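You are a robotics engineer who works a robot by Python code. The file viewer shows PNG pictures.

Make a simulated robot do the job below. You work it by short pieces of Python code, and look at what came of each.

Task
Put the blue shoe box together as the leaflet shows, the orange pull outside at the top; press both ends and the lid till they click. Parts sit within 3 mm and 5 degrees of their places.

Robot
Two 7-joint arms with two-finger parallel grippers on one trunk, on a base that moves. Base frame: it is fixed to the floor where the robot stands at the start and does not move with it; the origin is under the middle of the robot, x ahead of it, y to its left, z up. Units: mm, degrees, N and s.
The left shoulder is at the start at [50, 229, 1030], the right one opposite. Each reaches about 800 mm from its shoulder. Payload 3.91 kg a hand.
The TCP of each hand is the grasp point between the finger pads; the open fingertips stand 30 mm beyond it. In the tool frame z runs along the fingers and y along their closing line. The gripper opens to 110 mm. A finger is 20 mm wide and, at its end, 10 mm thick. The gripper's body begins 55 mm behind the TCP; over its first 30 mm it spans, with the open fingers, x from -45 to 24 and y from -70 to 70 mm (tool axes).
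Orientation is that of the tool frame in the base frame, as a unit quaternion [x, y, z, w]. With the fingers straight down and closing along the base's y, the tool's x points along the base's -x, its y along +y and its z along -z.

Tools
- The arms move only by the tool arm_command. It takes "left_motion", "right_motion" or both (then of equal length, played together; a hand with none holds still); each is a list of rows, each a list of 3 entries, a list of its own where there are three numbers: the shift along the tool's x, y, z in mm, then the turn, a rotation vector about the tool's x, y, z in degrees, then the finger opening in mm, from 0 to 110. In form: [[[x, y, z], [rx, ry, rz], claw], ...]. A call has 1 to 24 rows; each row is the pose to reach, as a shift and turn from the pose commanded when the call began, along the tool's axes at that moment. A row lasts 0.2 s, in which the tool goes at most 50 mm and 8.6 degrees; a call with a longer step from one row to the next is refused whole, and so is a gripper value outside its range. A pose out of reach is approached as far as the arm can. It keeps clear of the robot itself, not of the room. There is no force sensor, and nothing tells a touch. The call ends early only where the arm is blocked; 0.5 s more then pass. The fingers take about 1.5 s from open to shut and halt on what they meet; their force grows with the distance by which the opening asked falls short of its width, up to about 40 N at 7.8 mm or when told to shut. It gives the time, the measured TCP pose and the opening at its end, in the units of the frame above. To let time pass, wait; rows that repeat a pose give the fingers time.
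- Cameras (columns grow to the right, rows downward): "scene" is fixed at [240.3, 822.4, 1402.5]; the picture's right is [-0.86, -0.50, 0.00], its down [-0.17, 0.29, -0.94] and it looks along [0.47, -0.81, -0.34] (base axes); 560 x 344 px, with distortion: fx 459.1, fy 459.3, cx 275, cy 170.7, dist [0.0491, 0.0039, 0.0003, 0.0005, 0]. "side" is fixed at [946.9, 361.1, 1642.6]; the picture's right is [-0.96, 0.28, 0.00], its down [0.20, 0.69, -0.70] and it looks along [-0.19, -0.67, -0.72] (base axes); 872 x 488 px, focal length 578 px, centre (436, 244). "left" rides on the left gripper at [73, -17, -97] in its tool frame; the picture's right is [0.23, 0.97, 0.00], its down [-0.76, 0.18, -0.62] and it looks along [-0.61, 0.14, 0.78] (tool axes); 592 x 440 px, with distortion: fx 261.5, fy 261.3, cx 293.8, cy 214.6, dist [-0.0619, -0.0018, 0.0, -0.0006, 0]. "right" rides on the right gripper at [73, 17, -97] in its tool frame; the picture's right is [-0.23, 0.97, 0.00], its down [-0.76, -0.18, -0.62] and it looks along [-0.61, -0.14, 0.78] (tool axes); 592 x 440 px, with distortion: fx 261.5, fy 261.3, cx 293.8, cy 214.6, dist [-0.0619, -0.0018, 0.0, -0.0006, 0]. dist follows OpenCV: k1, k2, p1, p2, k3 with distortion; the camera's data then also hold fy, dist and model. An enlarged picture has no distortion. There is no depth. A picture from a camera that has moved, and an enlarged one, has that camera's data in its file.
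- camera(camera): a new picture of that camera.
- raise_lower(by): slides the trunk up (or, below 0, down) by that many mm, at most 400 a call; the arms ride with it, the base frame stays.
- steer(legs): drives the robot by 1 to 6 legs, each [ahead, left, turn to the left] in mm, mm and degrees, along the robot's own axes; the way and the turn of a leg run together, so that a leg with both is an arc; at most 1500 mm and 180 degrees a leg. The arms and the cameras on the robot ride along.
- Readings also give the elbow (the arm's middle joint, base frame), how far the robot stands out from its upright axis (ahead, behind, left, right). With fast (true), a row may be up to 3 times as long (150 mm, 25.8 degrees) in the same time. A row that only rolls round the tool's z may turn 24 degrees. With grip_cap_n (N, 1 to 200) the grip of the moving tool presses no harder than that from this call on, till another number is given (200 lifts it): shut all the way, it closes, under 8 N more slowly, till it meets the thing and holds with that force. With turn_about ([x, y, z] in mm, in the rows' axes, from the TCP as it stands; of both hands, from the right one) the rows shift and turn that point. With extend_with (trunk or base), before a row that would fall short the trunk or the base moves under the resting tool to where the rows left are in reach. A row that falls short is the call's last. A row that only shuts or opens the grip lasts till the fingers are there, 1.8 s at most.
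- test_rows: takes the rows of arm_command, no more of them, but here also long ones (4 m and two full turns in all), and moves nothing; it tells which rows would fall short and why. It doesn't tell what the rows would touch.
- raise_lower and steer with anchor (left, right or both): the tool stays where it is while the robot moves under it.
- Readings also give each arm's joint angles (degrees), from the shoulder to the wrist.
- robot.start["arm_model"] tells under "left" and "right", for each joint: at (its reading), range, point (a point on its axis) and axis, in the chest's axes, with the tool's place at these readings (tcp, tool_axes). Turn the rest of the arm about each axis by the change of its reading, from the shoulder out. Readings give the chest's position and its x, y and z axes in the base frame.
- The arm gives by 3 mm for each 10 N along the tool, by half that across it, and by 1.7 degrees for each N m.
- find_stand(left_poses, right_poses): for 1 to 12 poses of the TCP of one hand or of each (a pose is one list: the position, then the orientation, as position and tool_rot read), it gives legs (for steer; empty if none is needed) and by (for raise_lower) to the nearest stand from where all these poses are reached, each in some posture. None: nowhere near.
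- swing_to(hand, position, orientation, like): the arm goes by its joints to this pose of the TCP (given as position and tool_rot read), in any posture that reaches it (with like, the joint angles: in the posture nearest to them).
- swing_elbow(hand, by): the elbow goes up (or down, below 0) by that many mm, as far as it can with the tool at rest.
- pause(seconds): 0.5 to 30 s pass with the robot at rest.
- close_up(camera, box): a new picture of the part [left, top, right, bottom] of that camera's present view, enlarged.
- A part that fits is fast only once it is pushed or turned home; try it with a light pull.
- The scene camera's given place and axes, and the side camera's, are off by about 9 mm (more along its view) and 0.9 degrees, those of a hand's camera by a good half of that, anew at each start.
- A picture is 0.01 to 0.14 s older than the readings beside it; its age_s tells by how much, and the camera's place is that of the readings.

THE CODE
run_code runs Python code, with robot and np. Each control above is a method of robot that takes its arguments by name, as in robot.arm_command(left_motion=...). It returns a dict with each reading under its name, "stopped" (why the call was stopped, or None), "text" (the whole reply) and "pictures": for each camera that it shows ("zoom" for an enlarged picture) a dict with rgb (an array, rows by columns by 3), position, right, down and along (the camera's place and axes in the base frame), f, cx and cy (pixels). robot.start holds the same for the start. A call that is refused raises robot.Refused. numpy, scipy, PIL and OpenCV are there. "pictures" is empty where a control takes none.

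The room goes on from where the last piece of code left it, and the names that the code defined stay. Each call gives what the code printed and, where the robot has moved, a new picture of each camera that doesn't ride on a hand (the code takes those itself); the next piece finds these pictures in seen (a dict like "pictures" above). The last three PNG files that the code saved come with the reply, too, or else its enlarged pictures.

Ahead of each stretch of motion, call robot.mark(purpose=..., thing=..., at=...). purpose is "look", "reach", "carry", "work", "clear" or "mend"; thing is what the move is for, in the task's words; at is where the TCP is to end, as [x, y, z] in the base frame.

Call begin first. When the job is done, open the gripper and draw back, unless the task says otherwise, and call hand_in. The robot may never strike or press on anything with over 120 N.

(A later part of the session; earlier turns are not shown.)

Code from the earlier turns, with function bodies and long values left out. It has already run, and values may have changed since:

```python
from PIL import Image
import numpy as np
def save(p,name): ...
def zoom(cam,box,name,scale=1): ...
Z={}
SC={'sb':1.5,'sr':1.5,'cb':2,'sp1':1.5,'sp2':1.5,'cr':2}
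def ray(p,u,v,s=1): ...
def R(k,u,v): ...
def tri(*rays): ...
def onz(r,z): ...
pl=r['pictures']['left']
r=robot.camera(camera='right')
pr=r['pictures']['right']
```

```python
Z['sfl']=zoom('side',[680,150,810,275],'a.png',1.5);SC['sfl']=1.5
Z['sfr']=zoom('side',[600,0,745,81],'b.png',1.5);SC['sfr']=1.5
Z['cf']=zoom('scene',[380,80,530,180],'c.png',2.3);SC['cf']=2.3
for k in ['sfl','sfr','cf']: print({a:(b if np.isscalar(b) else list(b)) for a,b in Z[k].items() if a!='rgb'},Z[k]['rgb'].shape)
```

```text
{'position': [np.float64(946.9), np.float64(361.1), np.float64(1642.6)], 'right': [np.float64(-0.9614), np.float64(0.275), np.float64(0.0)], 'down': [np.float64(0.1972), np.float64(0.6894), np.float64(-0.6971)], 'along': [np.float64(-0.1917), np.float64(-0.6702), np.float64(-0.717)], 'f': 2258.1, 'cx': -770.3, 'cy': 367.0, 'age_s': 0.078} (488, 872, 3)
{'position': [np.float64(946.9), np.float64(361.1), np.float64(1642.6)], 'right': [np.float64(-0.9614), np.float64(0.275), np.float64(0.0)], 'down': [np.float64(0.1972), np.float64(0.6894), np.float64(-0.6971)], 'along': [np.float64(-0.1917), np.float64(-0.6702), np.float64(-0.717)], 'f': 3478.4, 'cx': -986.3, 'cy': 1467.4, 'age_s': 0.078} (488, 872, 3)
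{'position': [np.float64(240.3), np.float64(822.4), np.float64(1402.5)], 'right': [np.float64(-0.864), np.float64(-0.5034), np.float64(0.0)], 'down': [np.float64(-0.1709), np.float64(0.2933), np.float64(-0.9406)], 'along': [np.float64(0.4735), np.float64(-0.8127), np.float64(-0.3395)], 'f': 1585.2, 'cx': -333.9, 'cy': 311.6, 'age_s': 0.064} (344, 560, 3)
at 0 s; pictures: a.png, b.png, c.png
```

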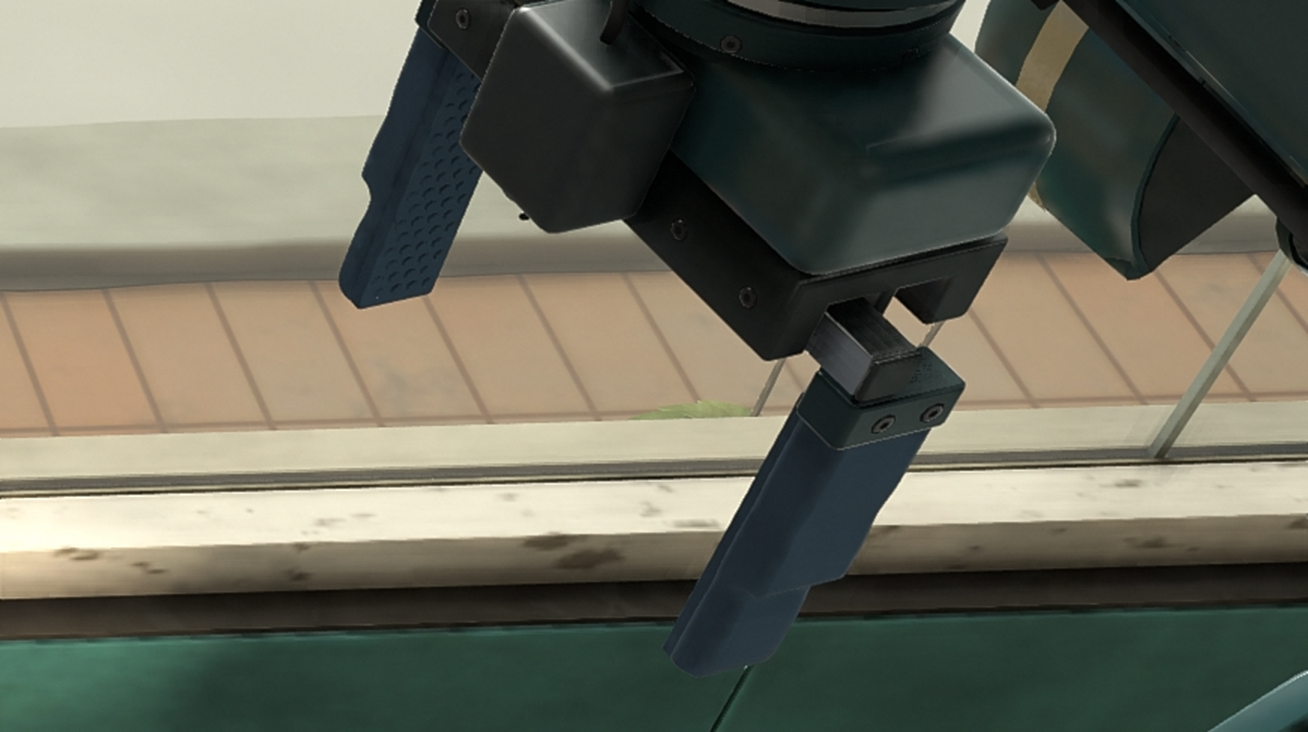

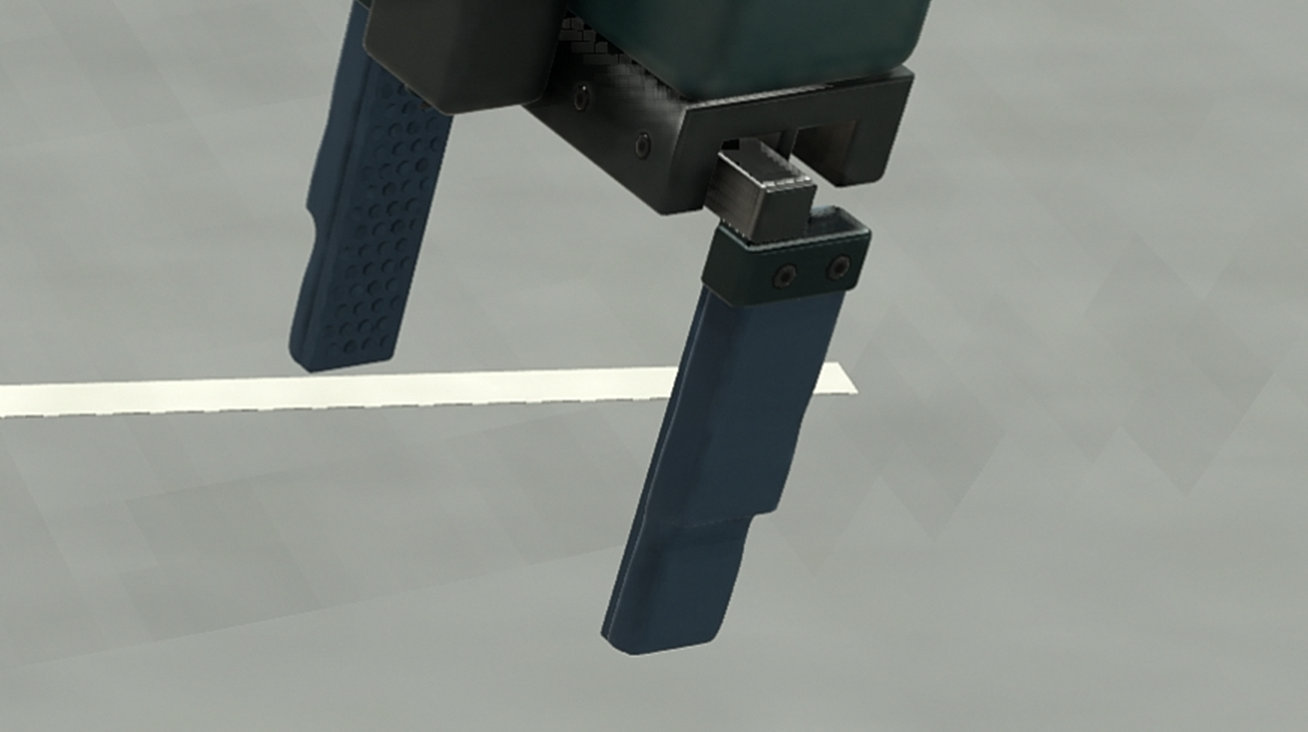

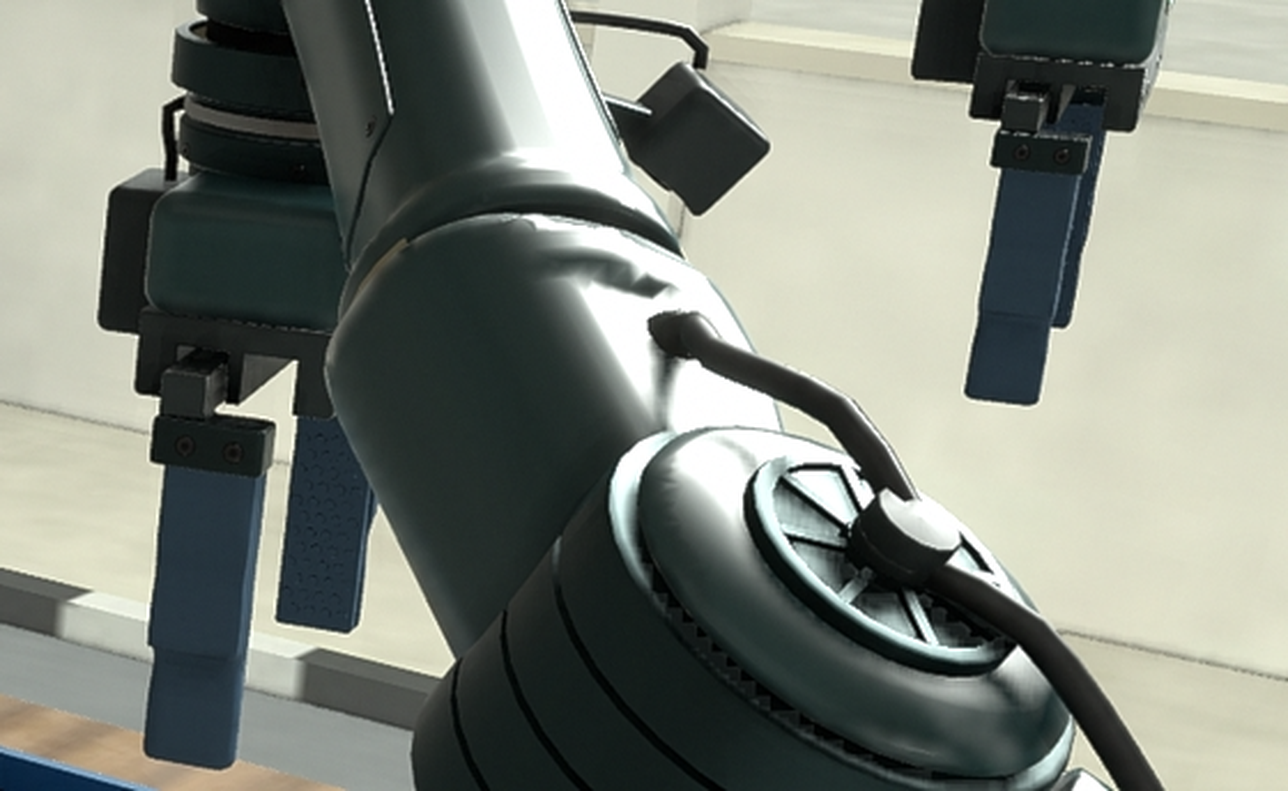

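```python
def zz(k,cam,box,name,s=1.5):
    Z[k]=zoom(cam,box,name,s); SC[k]=s; Z[k]['cam']=cam
    return Z[k]
for k in Z: Z[k]['cam']='side' if k[0]=='s' else 'scene'
zz('l0a','left',[40,100,240,250],'a.png',2)
zz('l0b','left',[250,150,450,300],'b.png',2)
zz('r0a','right',[140,110,440,280],'c.png',2)
print({a:(b if np.isscalar(b) else list(b)) for a,b in Z['l0a'].items() if a!='rgb'},Z['l0a']['rgb'].shape)
```

```text
{'position': [np.float64(374.4), np.float64(-74.2), np.float64(1228.3)], 'right': [np.float64(-0.2257), np.float64(0.9742), np.float64(0.0002)], 'down': [np.float64(0.7622), np.float64(0.1765), np.float64(0.6229)], 'along': [np.float64(0.6069), np.float64(0.1407), np.float64(-0.7823)], 'f': 692.7, 'cx': 734.8, 'cy': 337.7, 'age_s': 0.034, 'cam': 'left'} (444, 592, 3)
at 0 s; pictures: a.png, b.png, c.png
```

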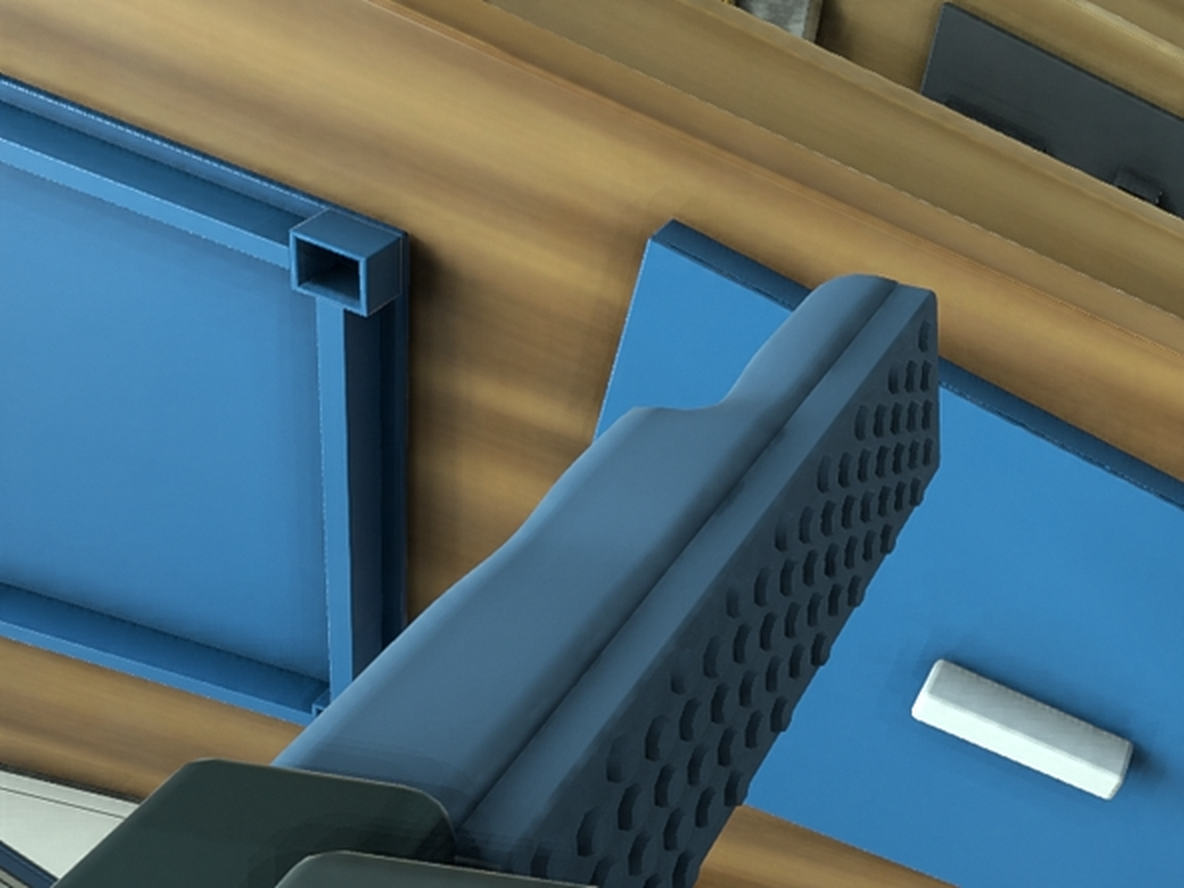

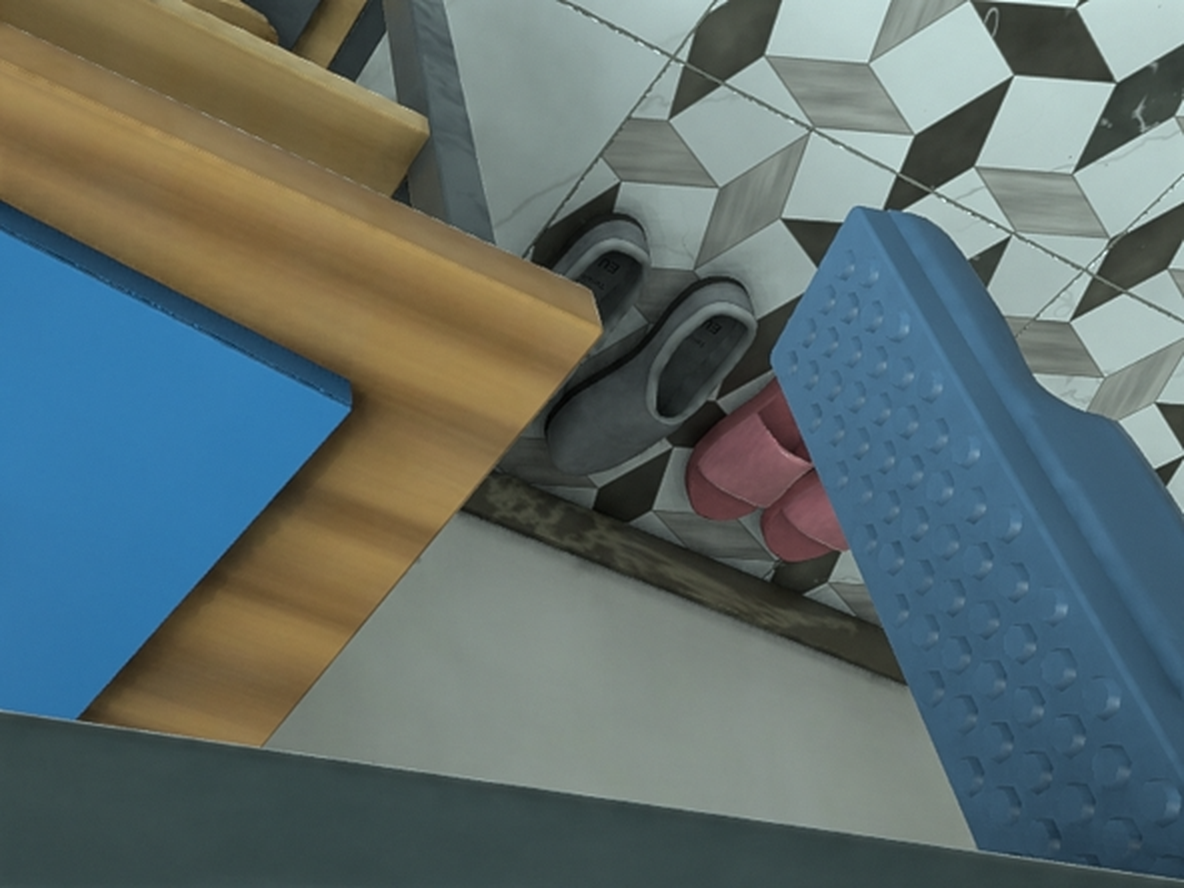

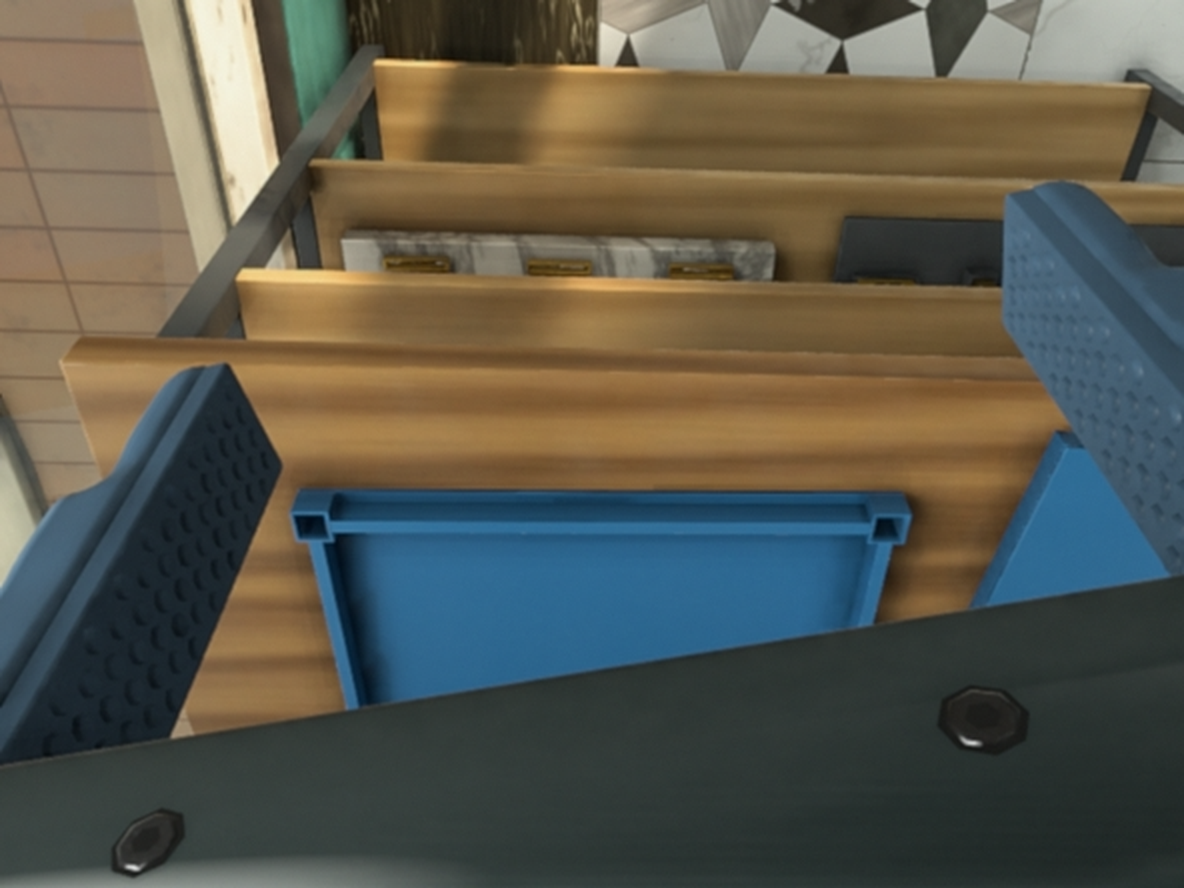

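```python
from scipy.spatial.transform import Rotation as Rot
from scipy.optimize import least_squares
st=robot.start
def poses(r): return {h:(np.array(r[h+'_position'],float),Rot.from_quat(r[h+'_tool_rot']).as_matrix(),r[h+'_finger_gap']) for h in('left','right')}
CUR=poses(st)
for k in Z: Z[k]['pose']=CUR
def zz(k,cam,box,name=None,s=1.5):
    r=robot.close_up(camera=cam,box=box); p=r['pictures']['zoom']
    p['cam']=cam; p['pose']=dict(CUR); Z[k]=p; SC[k]=s
    if name:
        im=Image.fromarray(p['rgb']); im.resize((int(im.width*s),int(im.height*s)),Image.LANCZOS).save(name)
    return p
CAMS=['scene','side','left','right']
COR={c:np.zeros(6) for c in CAMS}
def camof(k,cor=None):
    p=Z[k]; c=(cor or COR)[p['cam']]
    M=np.array([p['right'],p['down'],p['along']],float).T
    u,s_,vt=np.linalg.svd(M); M=u@vt
    return np.array(p['position'],float)+M@c[3:], M@Rot.from_rotvec(np.radians(c[:3])).as_matrix()
def proj(k,X,cor=None):
    o,M=camof(k,cor); p=Z[k]; q=(np.asarray(X,float)-o)@M
    uv=q[...,:2]/q[...,2:]*p['f']+np.array([p['cx'],p['cy']])
    return (uv+0.5)*SC[k]-0.5
def R(k,u,v):
    o,M=camof(k); p=Z[k]; s=SC[k]
    u=(u+0.5)/s-0.5; v=(v+0.5)/s-0.5
    d=M@np.array([(u-p['cx'])/p['f'],(v-p['cy'])/p['f'],1]); return o,d/np.linalg.norm(d)
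OBS={ # free world points
'A':[('sb',358,85),('cb',582,126)],
'B':[('sb',844,67),('cb',1031,251),('r0a',312,527)],
'C':[('sb',357,620),('cb',116,332),('cl',702,28)],
'D':[('sb',935,594),('cb',591,498),('cl',1080,161),('l0a',328,273),('r0a',889,529)],
'L1':[('sl',448,38),('cl',677,96)],
'L2':[('sl',885,57),('cl',1073,277),('l0a',651,239)],
'L3':[('sl',369,648),('cl',45,326)],
'L4':[('sl',923,681),('cl',422,577),('l0b',351,407)],
'L2b':[('cl',1072,315),('l0a',673,219),('r0a',1060,432)],
'L4b':[('cl',422,618),('sl',920,698),('l0b',350,381)],
'L3b':[('cl',46,362),('sl',370,666)],
'T1':[('sf',379,315),('r0a',62,361)],
'E1n':[('sp1',795,148),('cr',425,272)],'E1f':[('sp2',807,108),('cr',787,118)],
'E2n':[('sp1',390,212),('cr',294,233)],'E2f':[('sp2',463,157),('cr',663,87)],
'E1foot':[('sp1',931,578),('cr',440,634)],'E2foot':[('sp1',571,640),('cr',316,587)],
'Ff':[('sp2',145,65),('cr',622,69)],'Fn':[('sr',540,552),('cr',64,285)],
'Kf':[('sr',444,40),('cr',511,41)],'Kn':[('sr',386,578),('cr2',290,246)],
}
# tool-fixed points: (pic,u,v,hand,side(+1/-1),x,y beyond pad,z,sigma mm)
TOBS=[('sfl',396,301,'left',-1,0,0,30,.7),('sfl',727,668,'left',1,0,8.5,29.5,1.),
('sfr',352,366,'right',-1,0,0,30,.7),('sfr',670,649,'right',1,0,8.5,29.5,1.),
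('cf',316,628,'left',-1,0,0,30,.7),('cf',189,764,'left',1,0,8.5,29.5,1.),('cf',1000,402,'right',1,0,8.5,29.5,1.),
('l0a',937,378,'left',-1,0,0,30,.5),('l0b',812,284,'left',1,0,0,30,.5),
('r0a',255,415,'right',-1,0,0,30,.5),('r0a',1005,260,'right',1,0,0,30,.5)]
SAMEZ=[['A','B','C','D'],['L1','L2','L3','L4'],['L2b','L3b','L4b'],['E1n','E1f','E2n','E2f'],['Ff','Fn','Kf','Kn']]
VERT=[('L2','L2b'),('L3','L3b'),('L4','L4b')]
EXTRA=[]
def toolpt(k,h,sd,x,y,z):
    p,M,g=Z[k]['pose'][h]; return p+M@np.array([x,sd*(g/2+y),z])
PT={}
def BA(verbose=True):
    names=list(OBS)
    x0=np.concatenate([COR[c] for c in CAMS]+[PT[n] if n in PT else tri(*[R(*o[:3]) for o in OBS[n]])[0] for n in names])
    def res(x,lab=None):
        cor={c:x[6*i:6*i+6] for i,c in enumerate(CAMS)}
        P={n:x[24+3*i:27+3*i] for i,n in enumerate(names)}
        cc={}
        def pj(k,X):
            if k not in cc: cc[k]=camof(k,cor)
            o,M=cc[k];p=Z[k];q=(X-o)@M
            return (q[:2]/q[2]*p['f']+np.array([p['cx'],p['cy']])+.5)*SC[k]-.5, q[2]/(p['f']*SC[k])
        out=[]
        for c in CAMS:
            s=1 if c in('scene','side') else .55
            out+=list(cor[c]/(s*np.array([.55,.55,.55,5,5,8])))
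        for n in names:
            for o in OBS[n]:
                uv,mmpp=pj(o[0],P[n]); sg=np.hypot(1.5,(0.25 if Z[o[0]]['cam'] in('scene','side') else 0.5)/mmpp)*(o[3] if len(o)>3 else 1)
                e=(uv-o[1:3]); out+=list(e/sg)
                if lab is not None: lab.append((n,o[0],e*mmpp))
        for k,u,v,h,sd,a,b,c,s in TOBS:
            uv,mmpp=pj(k,toolpt(k,h,sd,a,b,c)); e=(uv-(u,v))*mmpp; out+=list(e/s)
            if lab is not None: lab.append((h+str(sd),k,e))
        for g in SAMEZ:
            m=np.mean([P[n][2] for n in g]); out+=[(P[n][2]-m)/.4 for n in g]
        for a,b in VERT: out+=list((P[a][:2]-P[b][:2])/.3)
        for f in EXTRA: out+=list(f(P,cor,pj))
        return np.array(out)
    s=least_squares(res,x0,loss='soft_l1',f_scale=2)
    for i,c in enumerate(CAMS): COR[c]=s.x[6*i:6*i+6].copy()
    for i,n in enumerate(names): PT[n]=s.x[24+3*i:27+3*i].copy()
    cov=np.linalg.inv(s.jac.T@s.jac); sd=np.sqrt(np.diag(cov))
    lab=[];res(s.x,lab)
    if verbose:
        for i,c in enumerate(CAMS): print(c,np.round(COR[c],2).tolist(),np.round(sd[6*i:6*i+6],2).tolist())
        for i,n in enumerate(names): print(n,PT[n],sd[24+3*i:27+3*i])
    print('cost',s.cost,[ (a,b,np.round(e,1).tolist()) for a,b,e in lab if np.linalg.norm(e)>1])
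BA()
for a,b in ['AB','CD','AC','BD',('L1','L2'),('L3','L4'),('L1','L3'),('L2','L4'),('E1n','E1f'),('E2n','E2f'),('Ff','Fn'),('Kf','Kn')]:
    d=PT[a]-PT[b]; print(a,b,round(np.linalg.norm(d),1),round(np.degrees(np.arctan2(d[1],d[0])),2))
```

```text
scene [0.01, 0.76, -0.3, -7.47, -0.35, 1.29] [0.1, 0.1, 0.1, 1.87, 1.66, 3.08]
side [-0.37, -0.72, 0.69, -4.34, 2.15, 2.58] [0.12, 0.16, 0.13, 2.95, 2.02, 2.67]
left [-0.21, -0.61, 0.19, 0.72, -0.84, 4.0] [0.16, 0.17, 0.12, 0.68, 0.61, 0.81]
right [-0.42, 0.46, -0.0, 0.0, 3.76, 3.03] [0.16, 0.21, 0.15, 0.73, 0.63, 0.85]
A [ 743.3 -734.7  820. ] [1.4 2.8 1.4]
B [ 542.2 -686.6  820.1] [1.1 2.1 1.3]
C [ 817.4 -427.   820.2] [1.5 2.  1.3]
D [ 616.6 -379.4  820.1] [1.  1.5 1.3]
L1 [ 799.  -362.3  814.4] [1.5 1.9 1.3]
L2 [ 586.6 -284.2  814.6] [0.9 1.3 1.2]
L3 [915.2 -45.7 814.3] [1.9 1.4 1.3]
L4 [702.3  31.8 814.4] [1.3 1.2 1.2]
L2b [ 586.5 -284.2  798.6] [1.  1.3 1.3]
L4b [702.3  31.9 798.6] [1.3 1.2 1.2]
L3b [915.2 -45.7 798.5] [1.9 1.4 1.3]
T1 [ 428.9 -778.5  797.2] [1.4 2.9 2.5]
E1n [964.7 -85.6 944.6] [1.9 1.4 1.4]
E1f [ 943.2 -291.4  944.5] [1.7 1.8 1.4]
E2n [1028.5  -92.4  944.6] [2.1 1.5 1.4]
E2f [1006.9 -298.   944.4] [1.9 1.9 1.4]
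E1foot [959.2 -79.1 807.3] [2.  1.5 1.6]
E2foot [1022.9  -86.4  806.3] [2.2 1.7 1.8]
Ff [1065.9 -357.4  925.8] [2.1 2.3 1.6]
Fn [1098.3  -47.1  925.8] [2.4 1.7 1.6]
Kf [1130.  -363.8  925.7] [2.4 2.6 1.7]
Kn [1161.9  -54.   925.8] [2.7 1.9 1.7]
cost 23.704390063285274 [('D', 'r0a', [0.8, 0.9]), ('Ff', 'cr', [1.0, -0.4]), ('left1', 'sfl', [-0.5, -1.1])]
A B 206.8 -13.45
C D 206.3 -13.34
A C 316.5 -103.54
B D 316.1 -103.62
L1 L2 226.4 -20.21
L3 L4 226.5 -20.01
L1 L3 337.3 -110.14
L2 L4 336.5 -110.12
E1n E1f 206.9 84.03
E2n E2f 206.7 84.01
Ff Fn 311.9 -95.97
Kf Kn 311.4 -95.88
at 0 s; pictures: none, as the robot has not moved
```

```python
def Rdown(yaw,tilt=0):
    # tool z down, tool x pointing at azimuth yaw (deg); tilt: rotation about tool y
    a=np.radians(yaw); x=np.array([np.cos(a),np.sin(a),0]); z=np.array([0,0,-1.]); y=np.cross(z,x)
    return np.array([x,y,z]).T@Rot.from_rotvec([0,np.radians(tilt),0]).as_matrix()
def pose7(p,M): return [float(v) for v in p]+[float(v) for v in Rot.from_matrix(M).as_quat()]
Kc=(PT['Kf']+PT['Kn'])/2; Fc=(PT['Ff']+PT['Fn'])/2; E1c=(PT['E1f']+PT['E1n'])/2; E2c=(PT['E2f']+PT['E2n'])/2
print(Kc,Fc,E2c,E1c)
for h in('left','right'):
  for nm,c in [('K',Kc),('F',Fc),('E2',E2c)]:
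    for yaw in (84,):
        try:
            r=robot.find_stand(**{h+'_poses':[pose7(c+[0,0,-5],Rdown(yaw)),pose7(c+[0,0,60],Rdown(yaw))]}); print(h,nm,yaw,r['text'])
        except Exception as e: print(e)
zz('sbase','side',[640,330,872,488],'a.png',1.5)
zz('call','scene',[0,0,560,344],'b.png',2.3)
zz('sall','side',[0,0,872,488],'c.png',1.5);
```

```text
[1146.  -208.9  925.7] [1082.1 -202.2  925.8] [1017.7 -195.2  944.5] [ 953.9 -188.5  944.5]
left K 84 legs: None
by: None
left F 84 legs: [[300.0, -150.0, 0.0], [0.0, 0.0, -90.0]]
by: 100.0
left E2 84 legs: [[300.0, -150.0, 0.0], [0.0, 0.0, -90.0]]
by: 100.0
right K 84 legs: [[675.0, 450.0, 0.0], [0.0, 0.0, 15.0]]
by: 100.0
right F 84 legs: [[675.0, 450.0, 0.0], [0.0, 0.0, 15.0]]
by: 100.0
right E2 84 legs: [[300.0, -75.0, 0.0], [0.0, 0.0, 60.0]]
by: 100.0
at 0 s; pictures: scene, side, a.png, b.png, c.png
```

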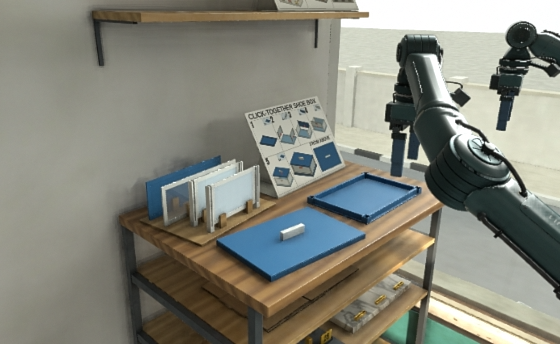

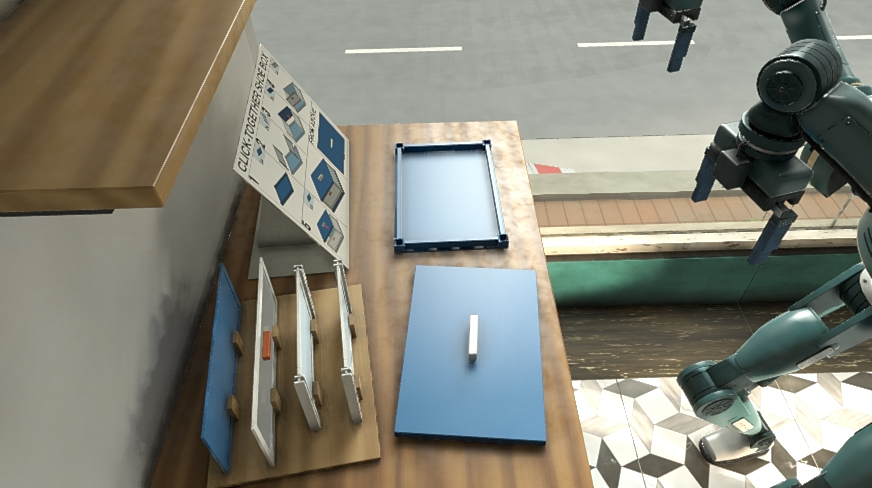

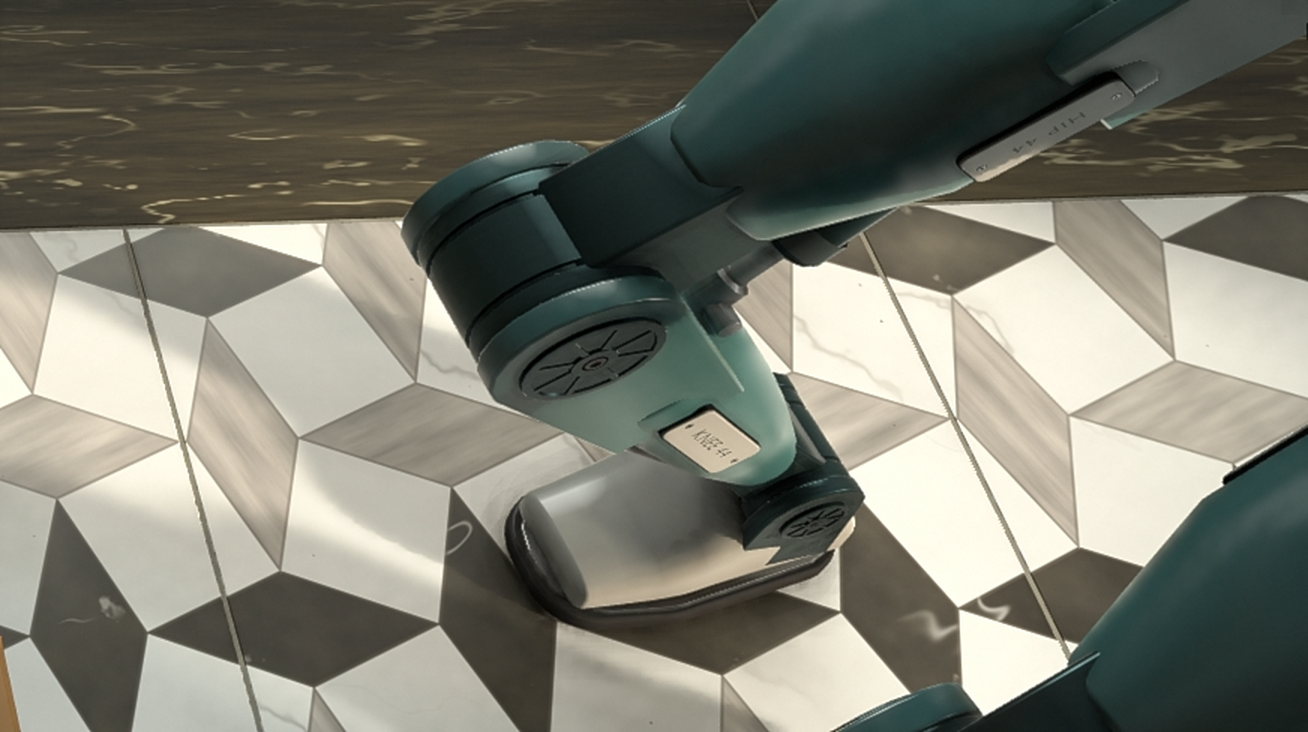

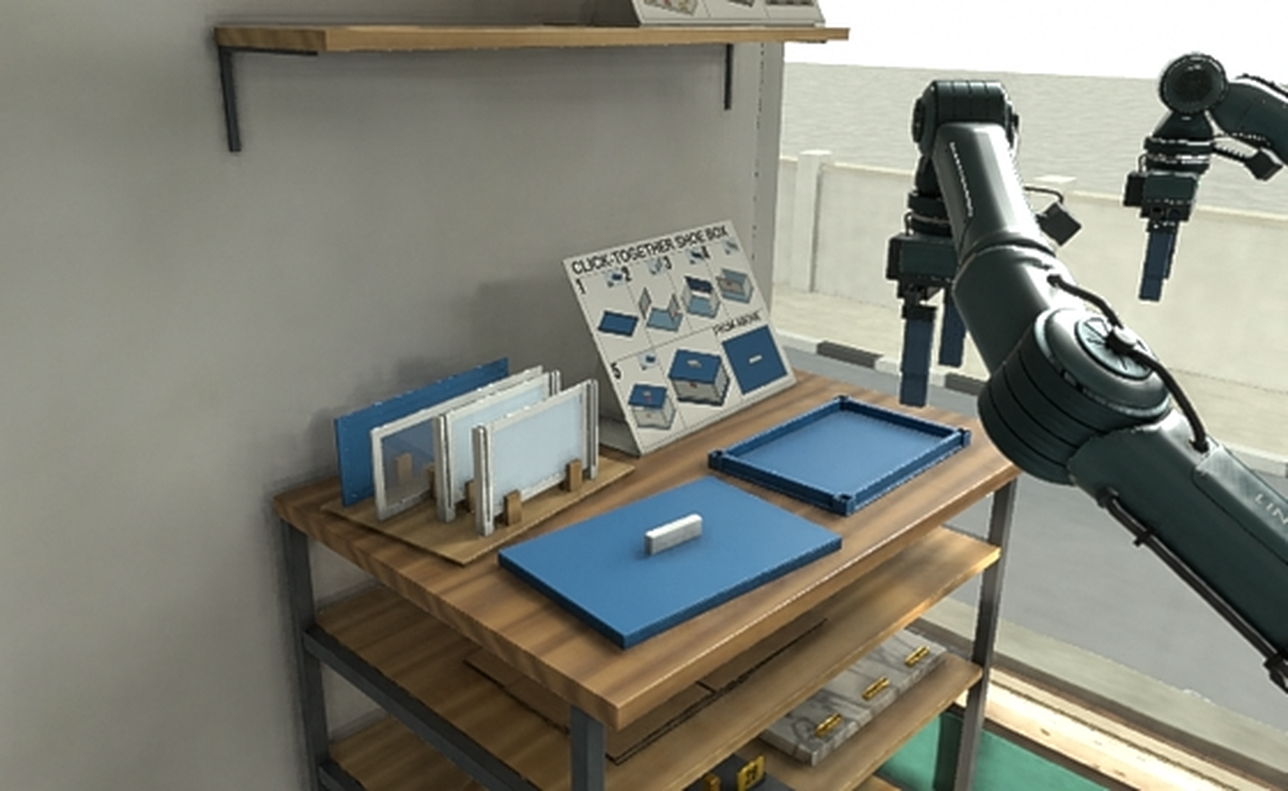

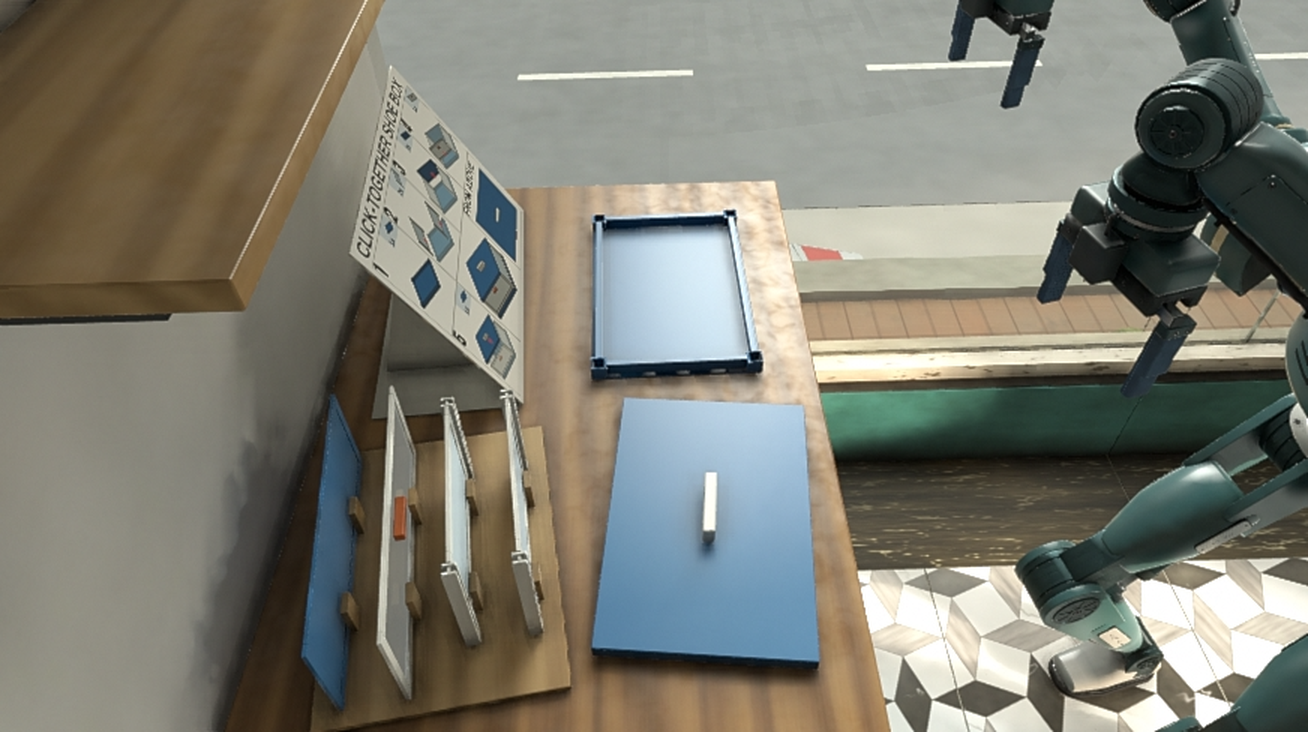

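```python
T2=onz(R('call',619,707),798.3); print('T2',T2,onz(R('l0b',600,329),798.3)); T3=onz(R('call',275,497),798.3); print('T3',T3); T1=onz(R('sf',379,315),798.3);print('T1',T1)
tt=(T2-T1);tt/=np.linalg.norm(tt); nn=np.array([tt[1],-tt[0],0]); print(np.degrees(np.arctan2(nn[1],nn[0])))
uw=lambda p:np.array([p@nn,p@tt,p[2]])
for n,p in [('T1',T1),('T2',T2),('T3',T3),('K',Kc),('F',Fc),('E2',E2c),('E1',E1c)]+[(k,PT[k]) for k in 'ABCD']: print(n,uw(p))
s,e=tri(R('call',325,28),R('sall',232,280)); print('shelf corner top',s,e,uw(s))
s,e=tri(R('call',326,52),R('sall',243,310)); print('shelf corner bot',s,e,uw(s))
for nm,a,b in [('leaf tl',(563,260),(351,254)),('leaf tr',(730,221),(391,67)),('leaf bl',(643,451),(523,401)),('leaf br',(795,382),(524,209))]:
    s,e=tri(R('call',*a),R('sall',*b)); print(nm,s,e,uw(s))
# lid handle
for nm,a,b in [('h near',(654,359),(495,272)),('h far',(660,220),(643,215))]:
    s,e=tri(R('sl',*a),R('cl',*b)); print(nm,s,e)
zz('pull','side',[240,315,300,375],'a.png',1.5)
zz('shelf','scene',[265,0,375,40],'b.png',2);
```

```text
T2 [660.7 114.5 798.3] [660.1 112.1 798.3]
T3 [1273.8  -41.8  798.3]
T1 [ 429.6 -777.2  798.3]
-14.531708795710172
T1 [ 610.9 -644.6  798.3]
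T2 [610.9 276.6 798.3]
T3 [1243.5  279.1  798.3]
K [1161.7   85.3  925.7]
F [1098.2   75.7  925.8]
E2 [1034.1   66.4  944.5]
E1 [970.7  56.9 944.5]
A [ 903.9 -524.7  820. ]
B [ 697.1 -528.6  820.1]
C [ 898.4 -208.3  820.2]
D [ 692.1 -212.5  820.1]
shelf corner top [1058.3   13.3 1382.7] [0.6 0.6] [1021.1  278.4 1382.7]
shelf corner bot [1061.6    9.9 1360.6] [1.8 1.8] [1025.2  276.  1360.6]
leaf tl [1071.  -424.9 1064.6] [0.2 0.2] [1143.3 -142.5 1064.6]
leaf tr [1000.5 -839.9 1061.6] [0.2 0.2] [1179.3 -562.  1061.6]
leaf bl [ 923.5 -400.7  808.9] [0.5 0.5] [ 994.6 -156.2  808.9]
leaf br [ 851.4 -810.5  806. ] [2.4 2.4] [1027.5 -570.9  806. ]
h near [ 764.2 -129.4  839.6] [0.1 0.1]
h far [ 737.2 -201.2  839.7] [0.2 0.2]
at 0 s; pictures: a.png, b.png
```

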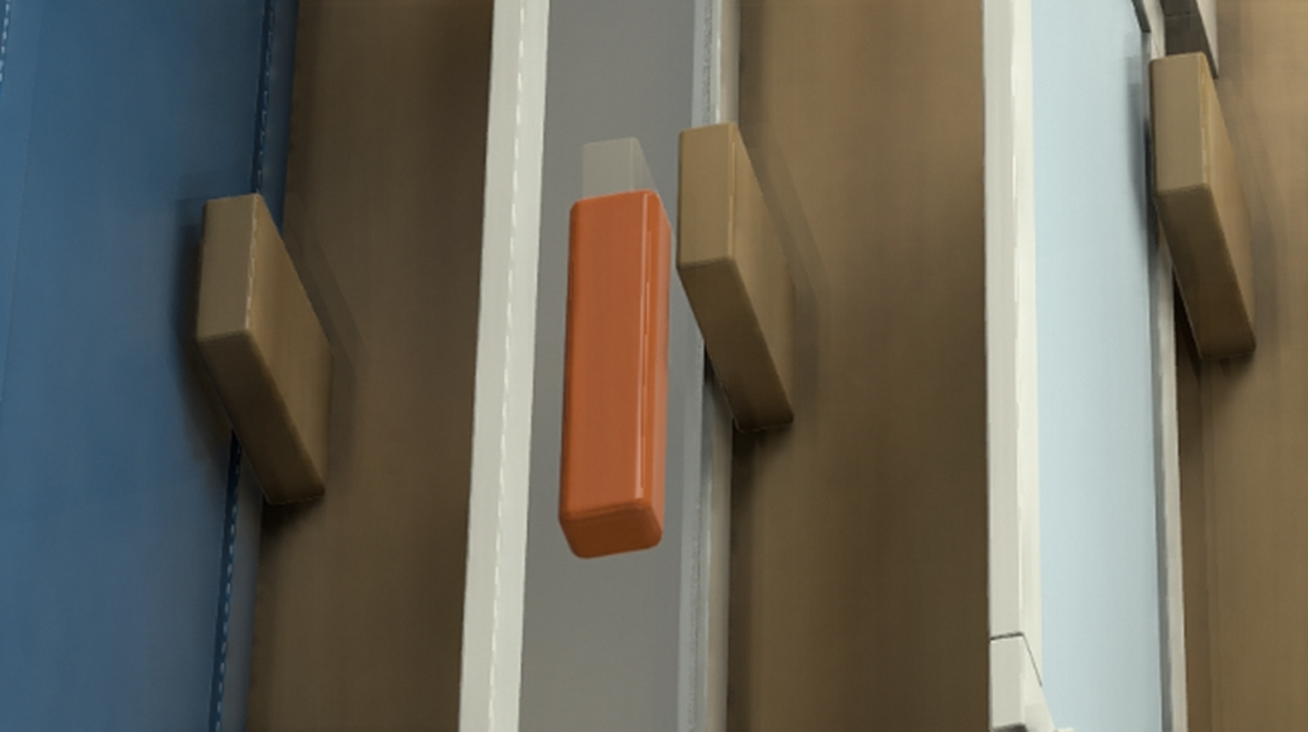

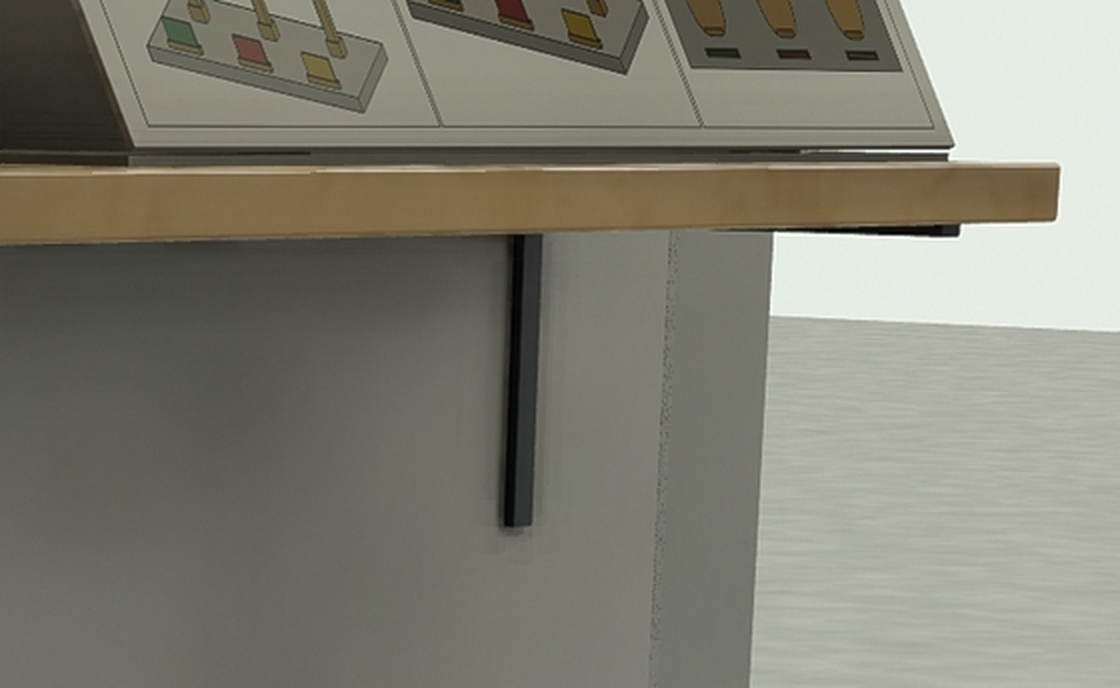

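```python
s,e=tri(R('call',999,547),R('r0a',238,277)); print('shelf1 far corner',uw(s),e)
s,e=tri(R('call',980,667),R('r0a',311,163)); print('shelf2 far corner',uw(s),e)
print('leg foot near',uw(onz(R('r0a',1128,70),0)),uw(onz(R('r0a',1146,70),0)),'far',uw(onz(R('r0a',365,45),0)))
print('foot',onz(R('sbase',505,540),5),onz(R('sbase',560,620),5),onz(R('sbase',835,565),5))
print('wall base (window side)',uw(onz(R('sall',900,458),0)), 'dark strip',uw(onz(R('sall',900,570),0)))
# pull
nF=np.array([np.cos(np.radians(-5.97)),np.sin(np.radians(-5.97)),0]); dF=np.array([-nF[1],nF[0],0])
def onplane(r,p0,n):
    o,d=r; return o+d*((p0-o)@n)/(d@n)
for uv in [(571,203),(560,512),(575,556)]:
    q=onplane(R('pull',*uv),Fc-nF*1.5,nF); print('pull at pane',(q-Fc)@dF,q[2])
for uv in [(655,190),(648,500),(661,540)]:
    q=onplane(R('pull',*uv),Fc-nF*13.5,nF); print('pull outer',(q-Fc)@dF,q[2])
# arm model
AM=st['arm_model']
def fk(h,q,full=False):
    m=AM[h]; Rr=np.eye(3); t=np.zeros(3); pts=[]
    for i in range(7):
        a=np.array(m['axis'][i]);a/=np.linalg.norm(a); p=np.array(m['point'][i])
        pts.append(Rr@p+t)
        Ri=Rot.from_rotvec(a*np.radians(q[i]-m['at'][i])).as_matrix()
        t=t+Rr@(p-Ri@p); Rr=Rr@Ri
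    P=Rr@np.array(m['tcp'])+t; M=Rr@np.array(m['tool_axes']).T
    return (P,M,pts) if full else (P,M)
for q4 in (2,5,10,15,20,25,30,40,144):
    q=list(AM['left']['at']);q[3]=q4; P,M,pts=fk('left',q,True); print(q4,round(np.linalg.norm(pts[5]-pts[1]),1))
print(fk('left',[0,0,0,0,0,0,0],True))
```

```text
shelf1 far corner [ 654.  -618.7  609.4] [1.3 1.3]
shelf2 far corner [ 656.4 -619.6  385.1] [2.6 2.6]
leg foot near [655.3 247.2   0. ] [654.7 268.4   0. ] far [ 652.9 -644.1    0. ]
foot [  40.7 -149.4    5. ] [ 37.8 -95.4   5. ] [-145.4  -77.8    5. ]
wall base (window side) [ 246.8 -662.3    0. ] dark strip [ 312.6 -365.1   -0. ]
pull at pane -22.793546074979027 897.3172817428451
pull at pane 23.94233386996047 896.9269971094017
pull at pane 25.115734726661817 888.8021739546267
pull outer -18.315861769985997 903.2351889095285
pull outer 27.99118105878236 902.3433165093584
pull outer 29.100991851856733 895.0981067151348
2 610.6
5 611.2
10 611.2
15 610.0
20 607.7
25 604.2
30 599.5
40 586.9
144 226.6
(array([  49.9,  228.9, -800. ]), array([[-1., -0.,  0.],
       [-0.,  1., -0.],
       [-0., -0., -1.]]), [array([ 50. , 164.6,   0. ]), array([ 50., 229.,   0.]), array([ 50., 229., -93.]), array([  69.9,  229. , -310. ]), array([  50.,  229., -406.]), array([  50.,  229., -610.]), array([  50. ,  228.9, -665. ])])
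at 0 s; pictures: none, as the robot has not moved
```

```python
def crop(k,box,name,f=3):
    im=Image.fromarray(Z[k]['rgb']); s=SC[k]
    b=[v/s for v in box]
    im.resize((int((box[2]-box[0])*f),int((box[3]-box[1])*f)),Image.BICUBIC,box=b).save(name)
zz('sC','side',[380,228,420,258],'a.png',1.5); print(Z['sC']['f'])
zz('sD','side',[485,225,525,255],'b.png',1.5)
zz('cD','scene',[355,205,380,230],'c.png',2); print(Z['cD']['f'])
```

```text
9254.4
6325.5
at 0 s; pictures: a.png, b.png, c.png
```

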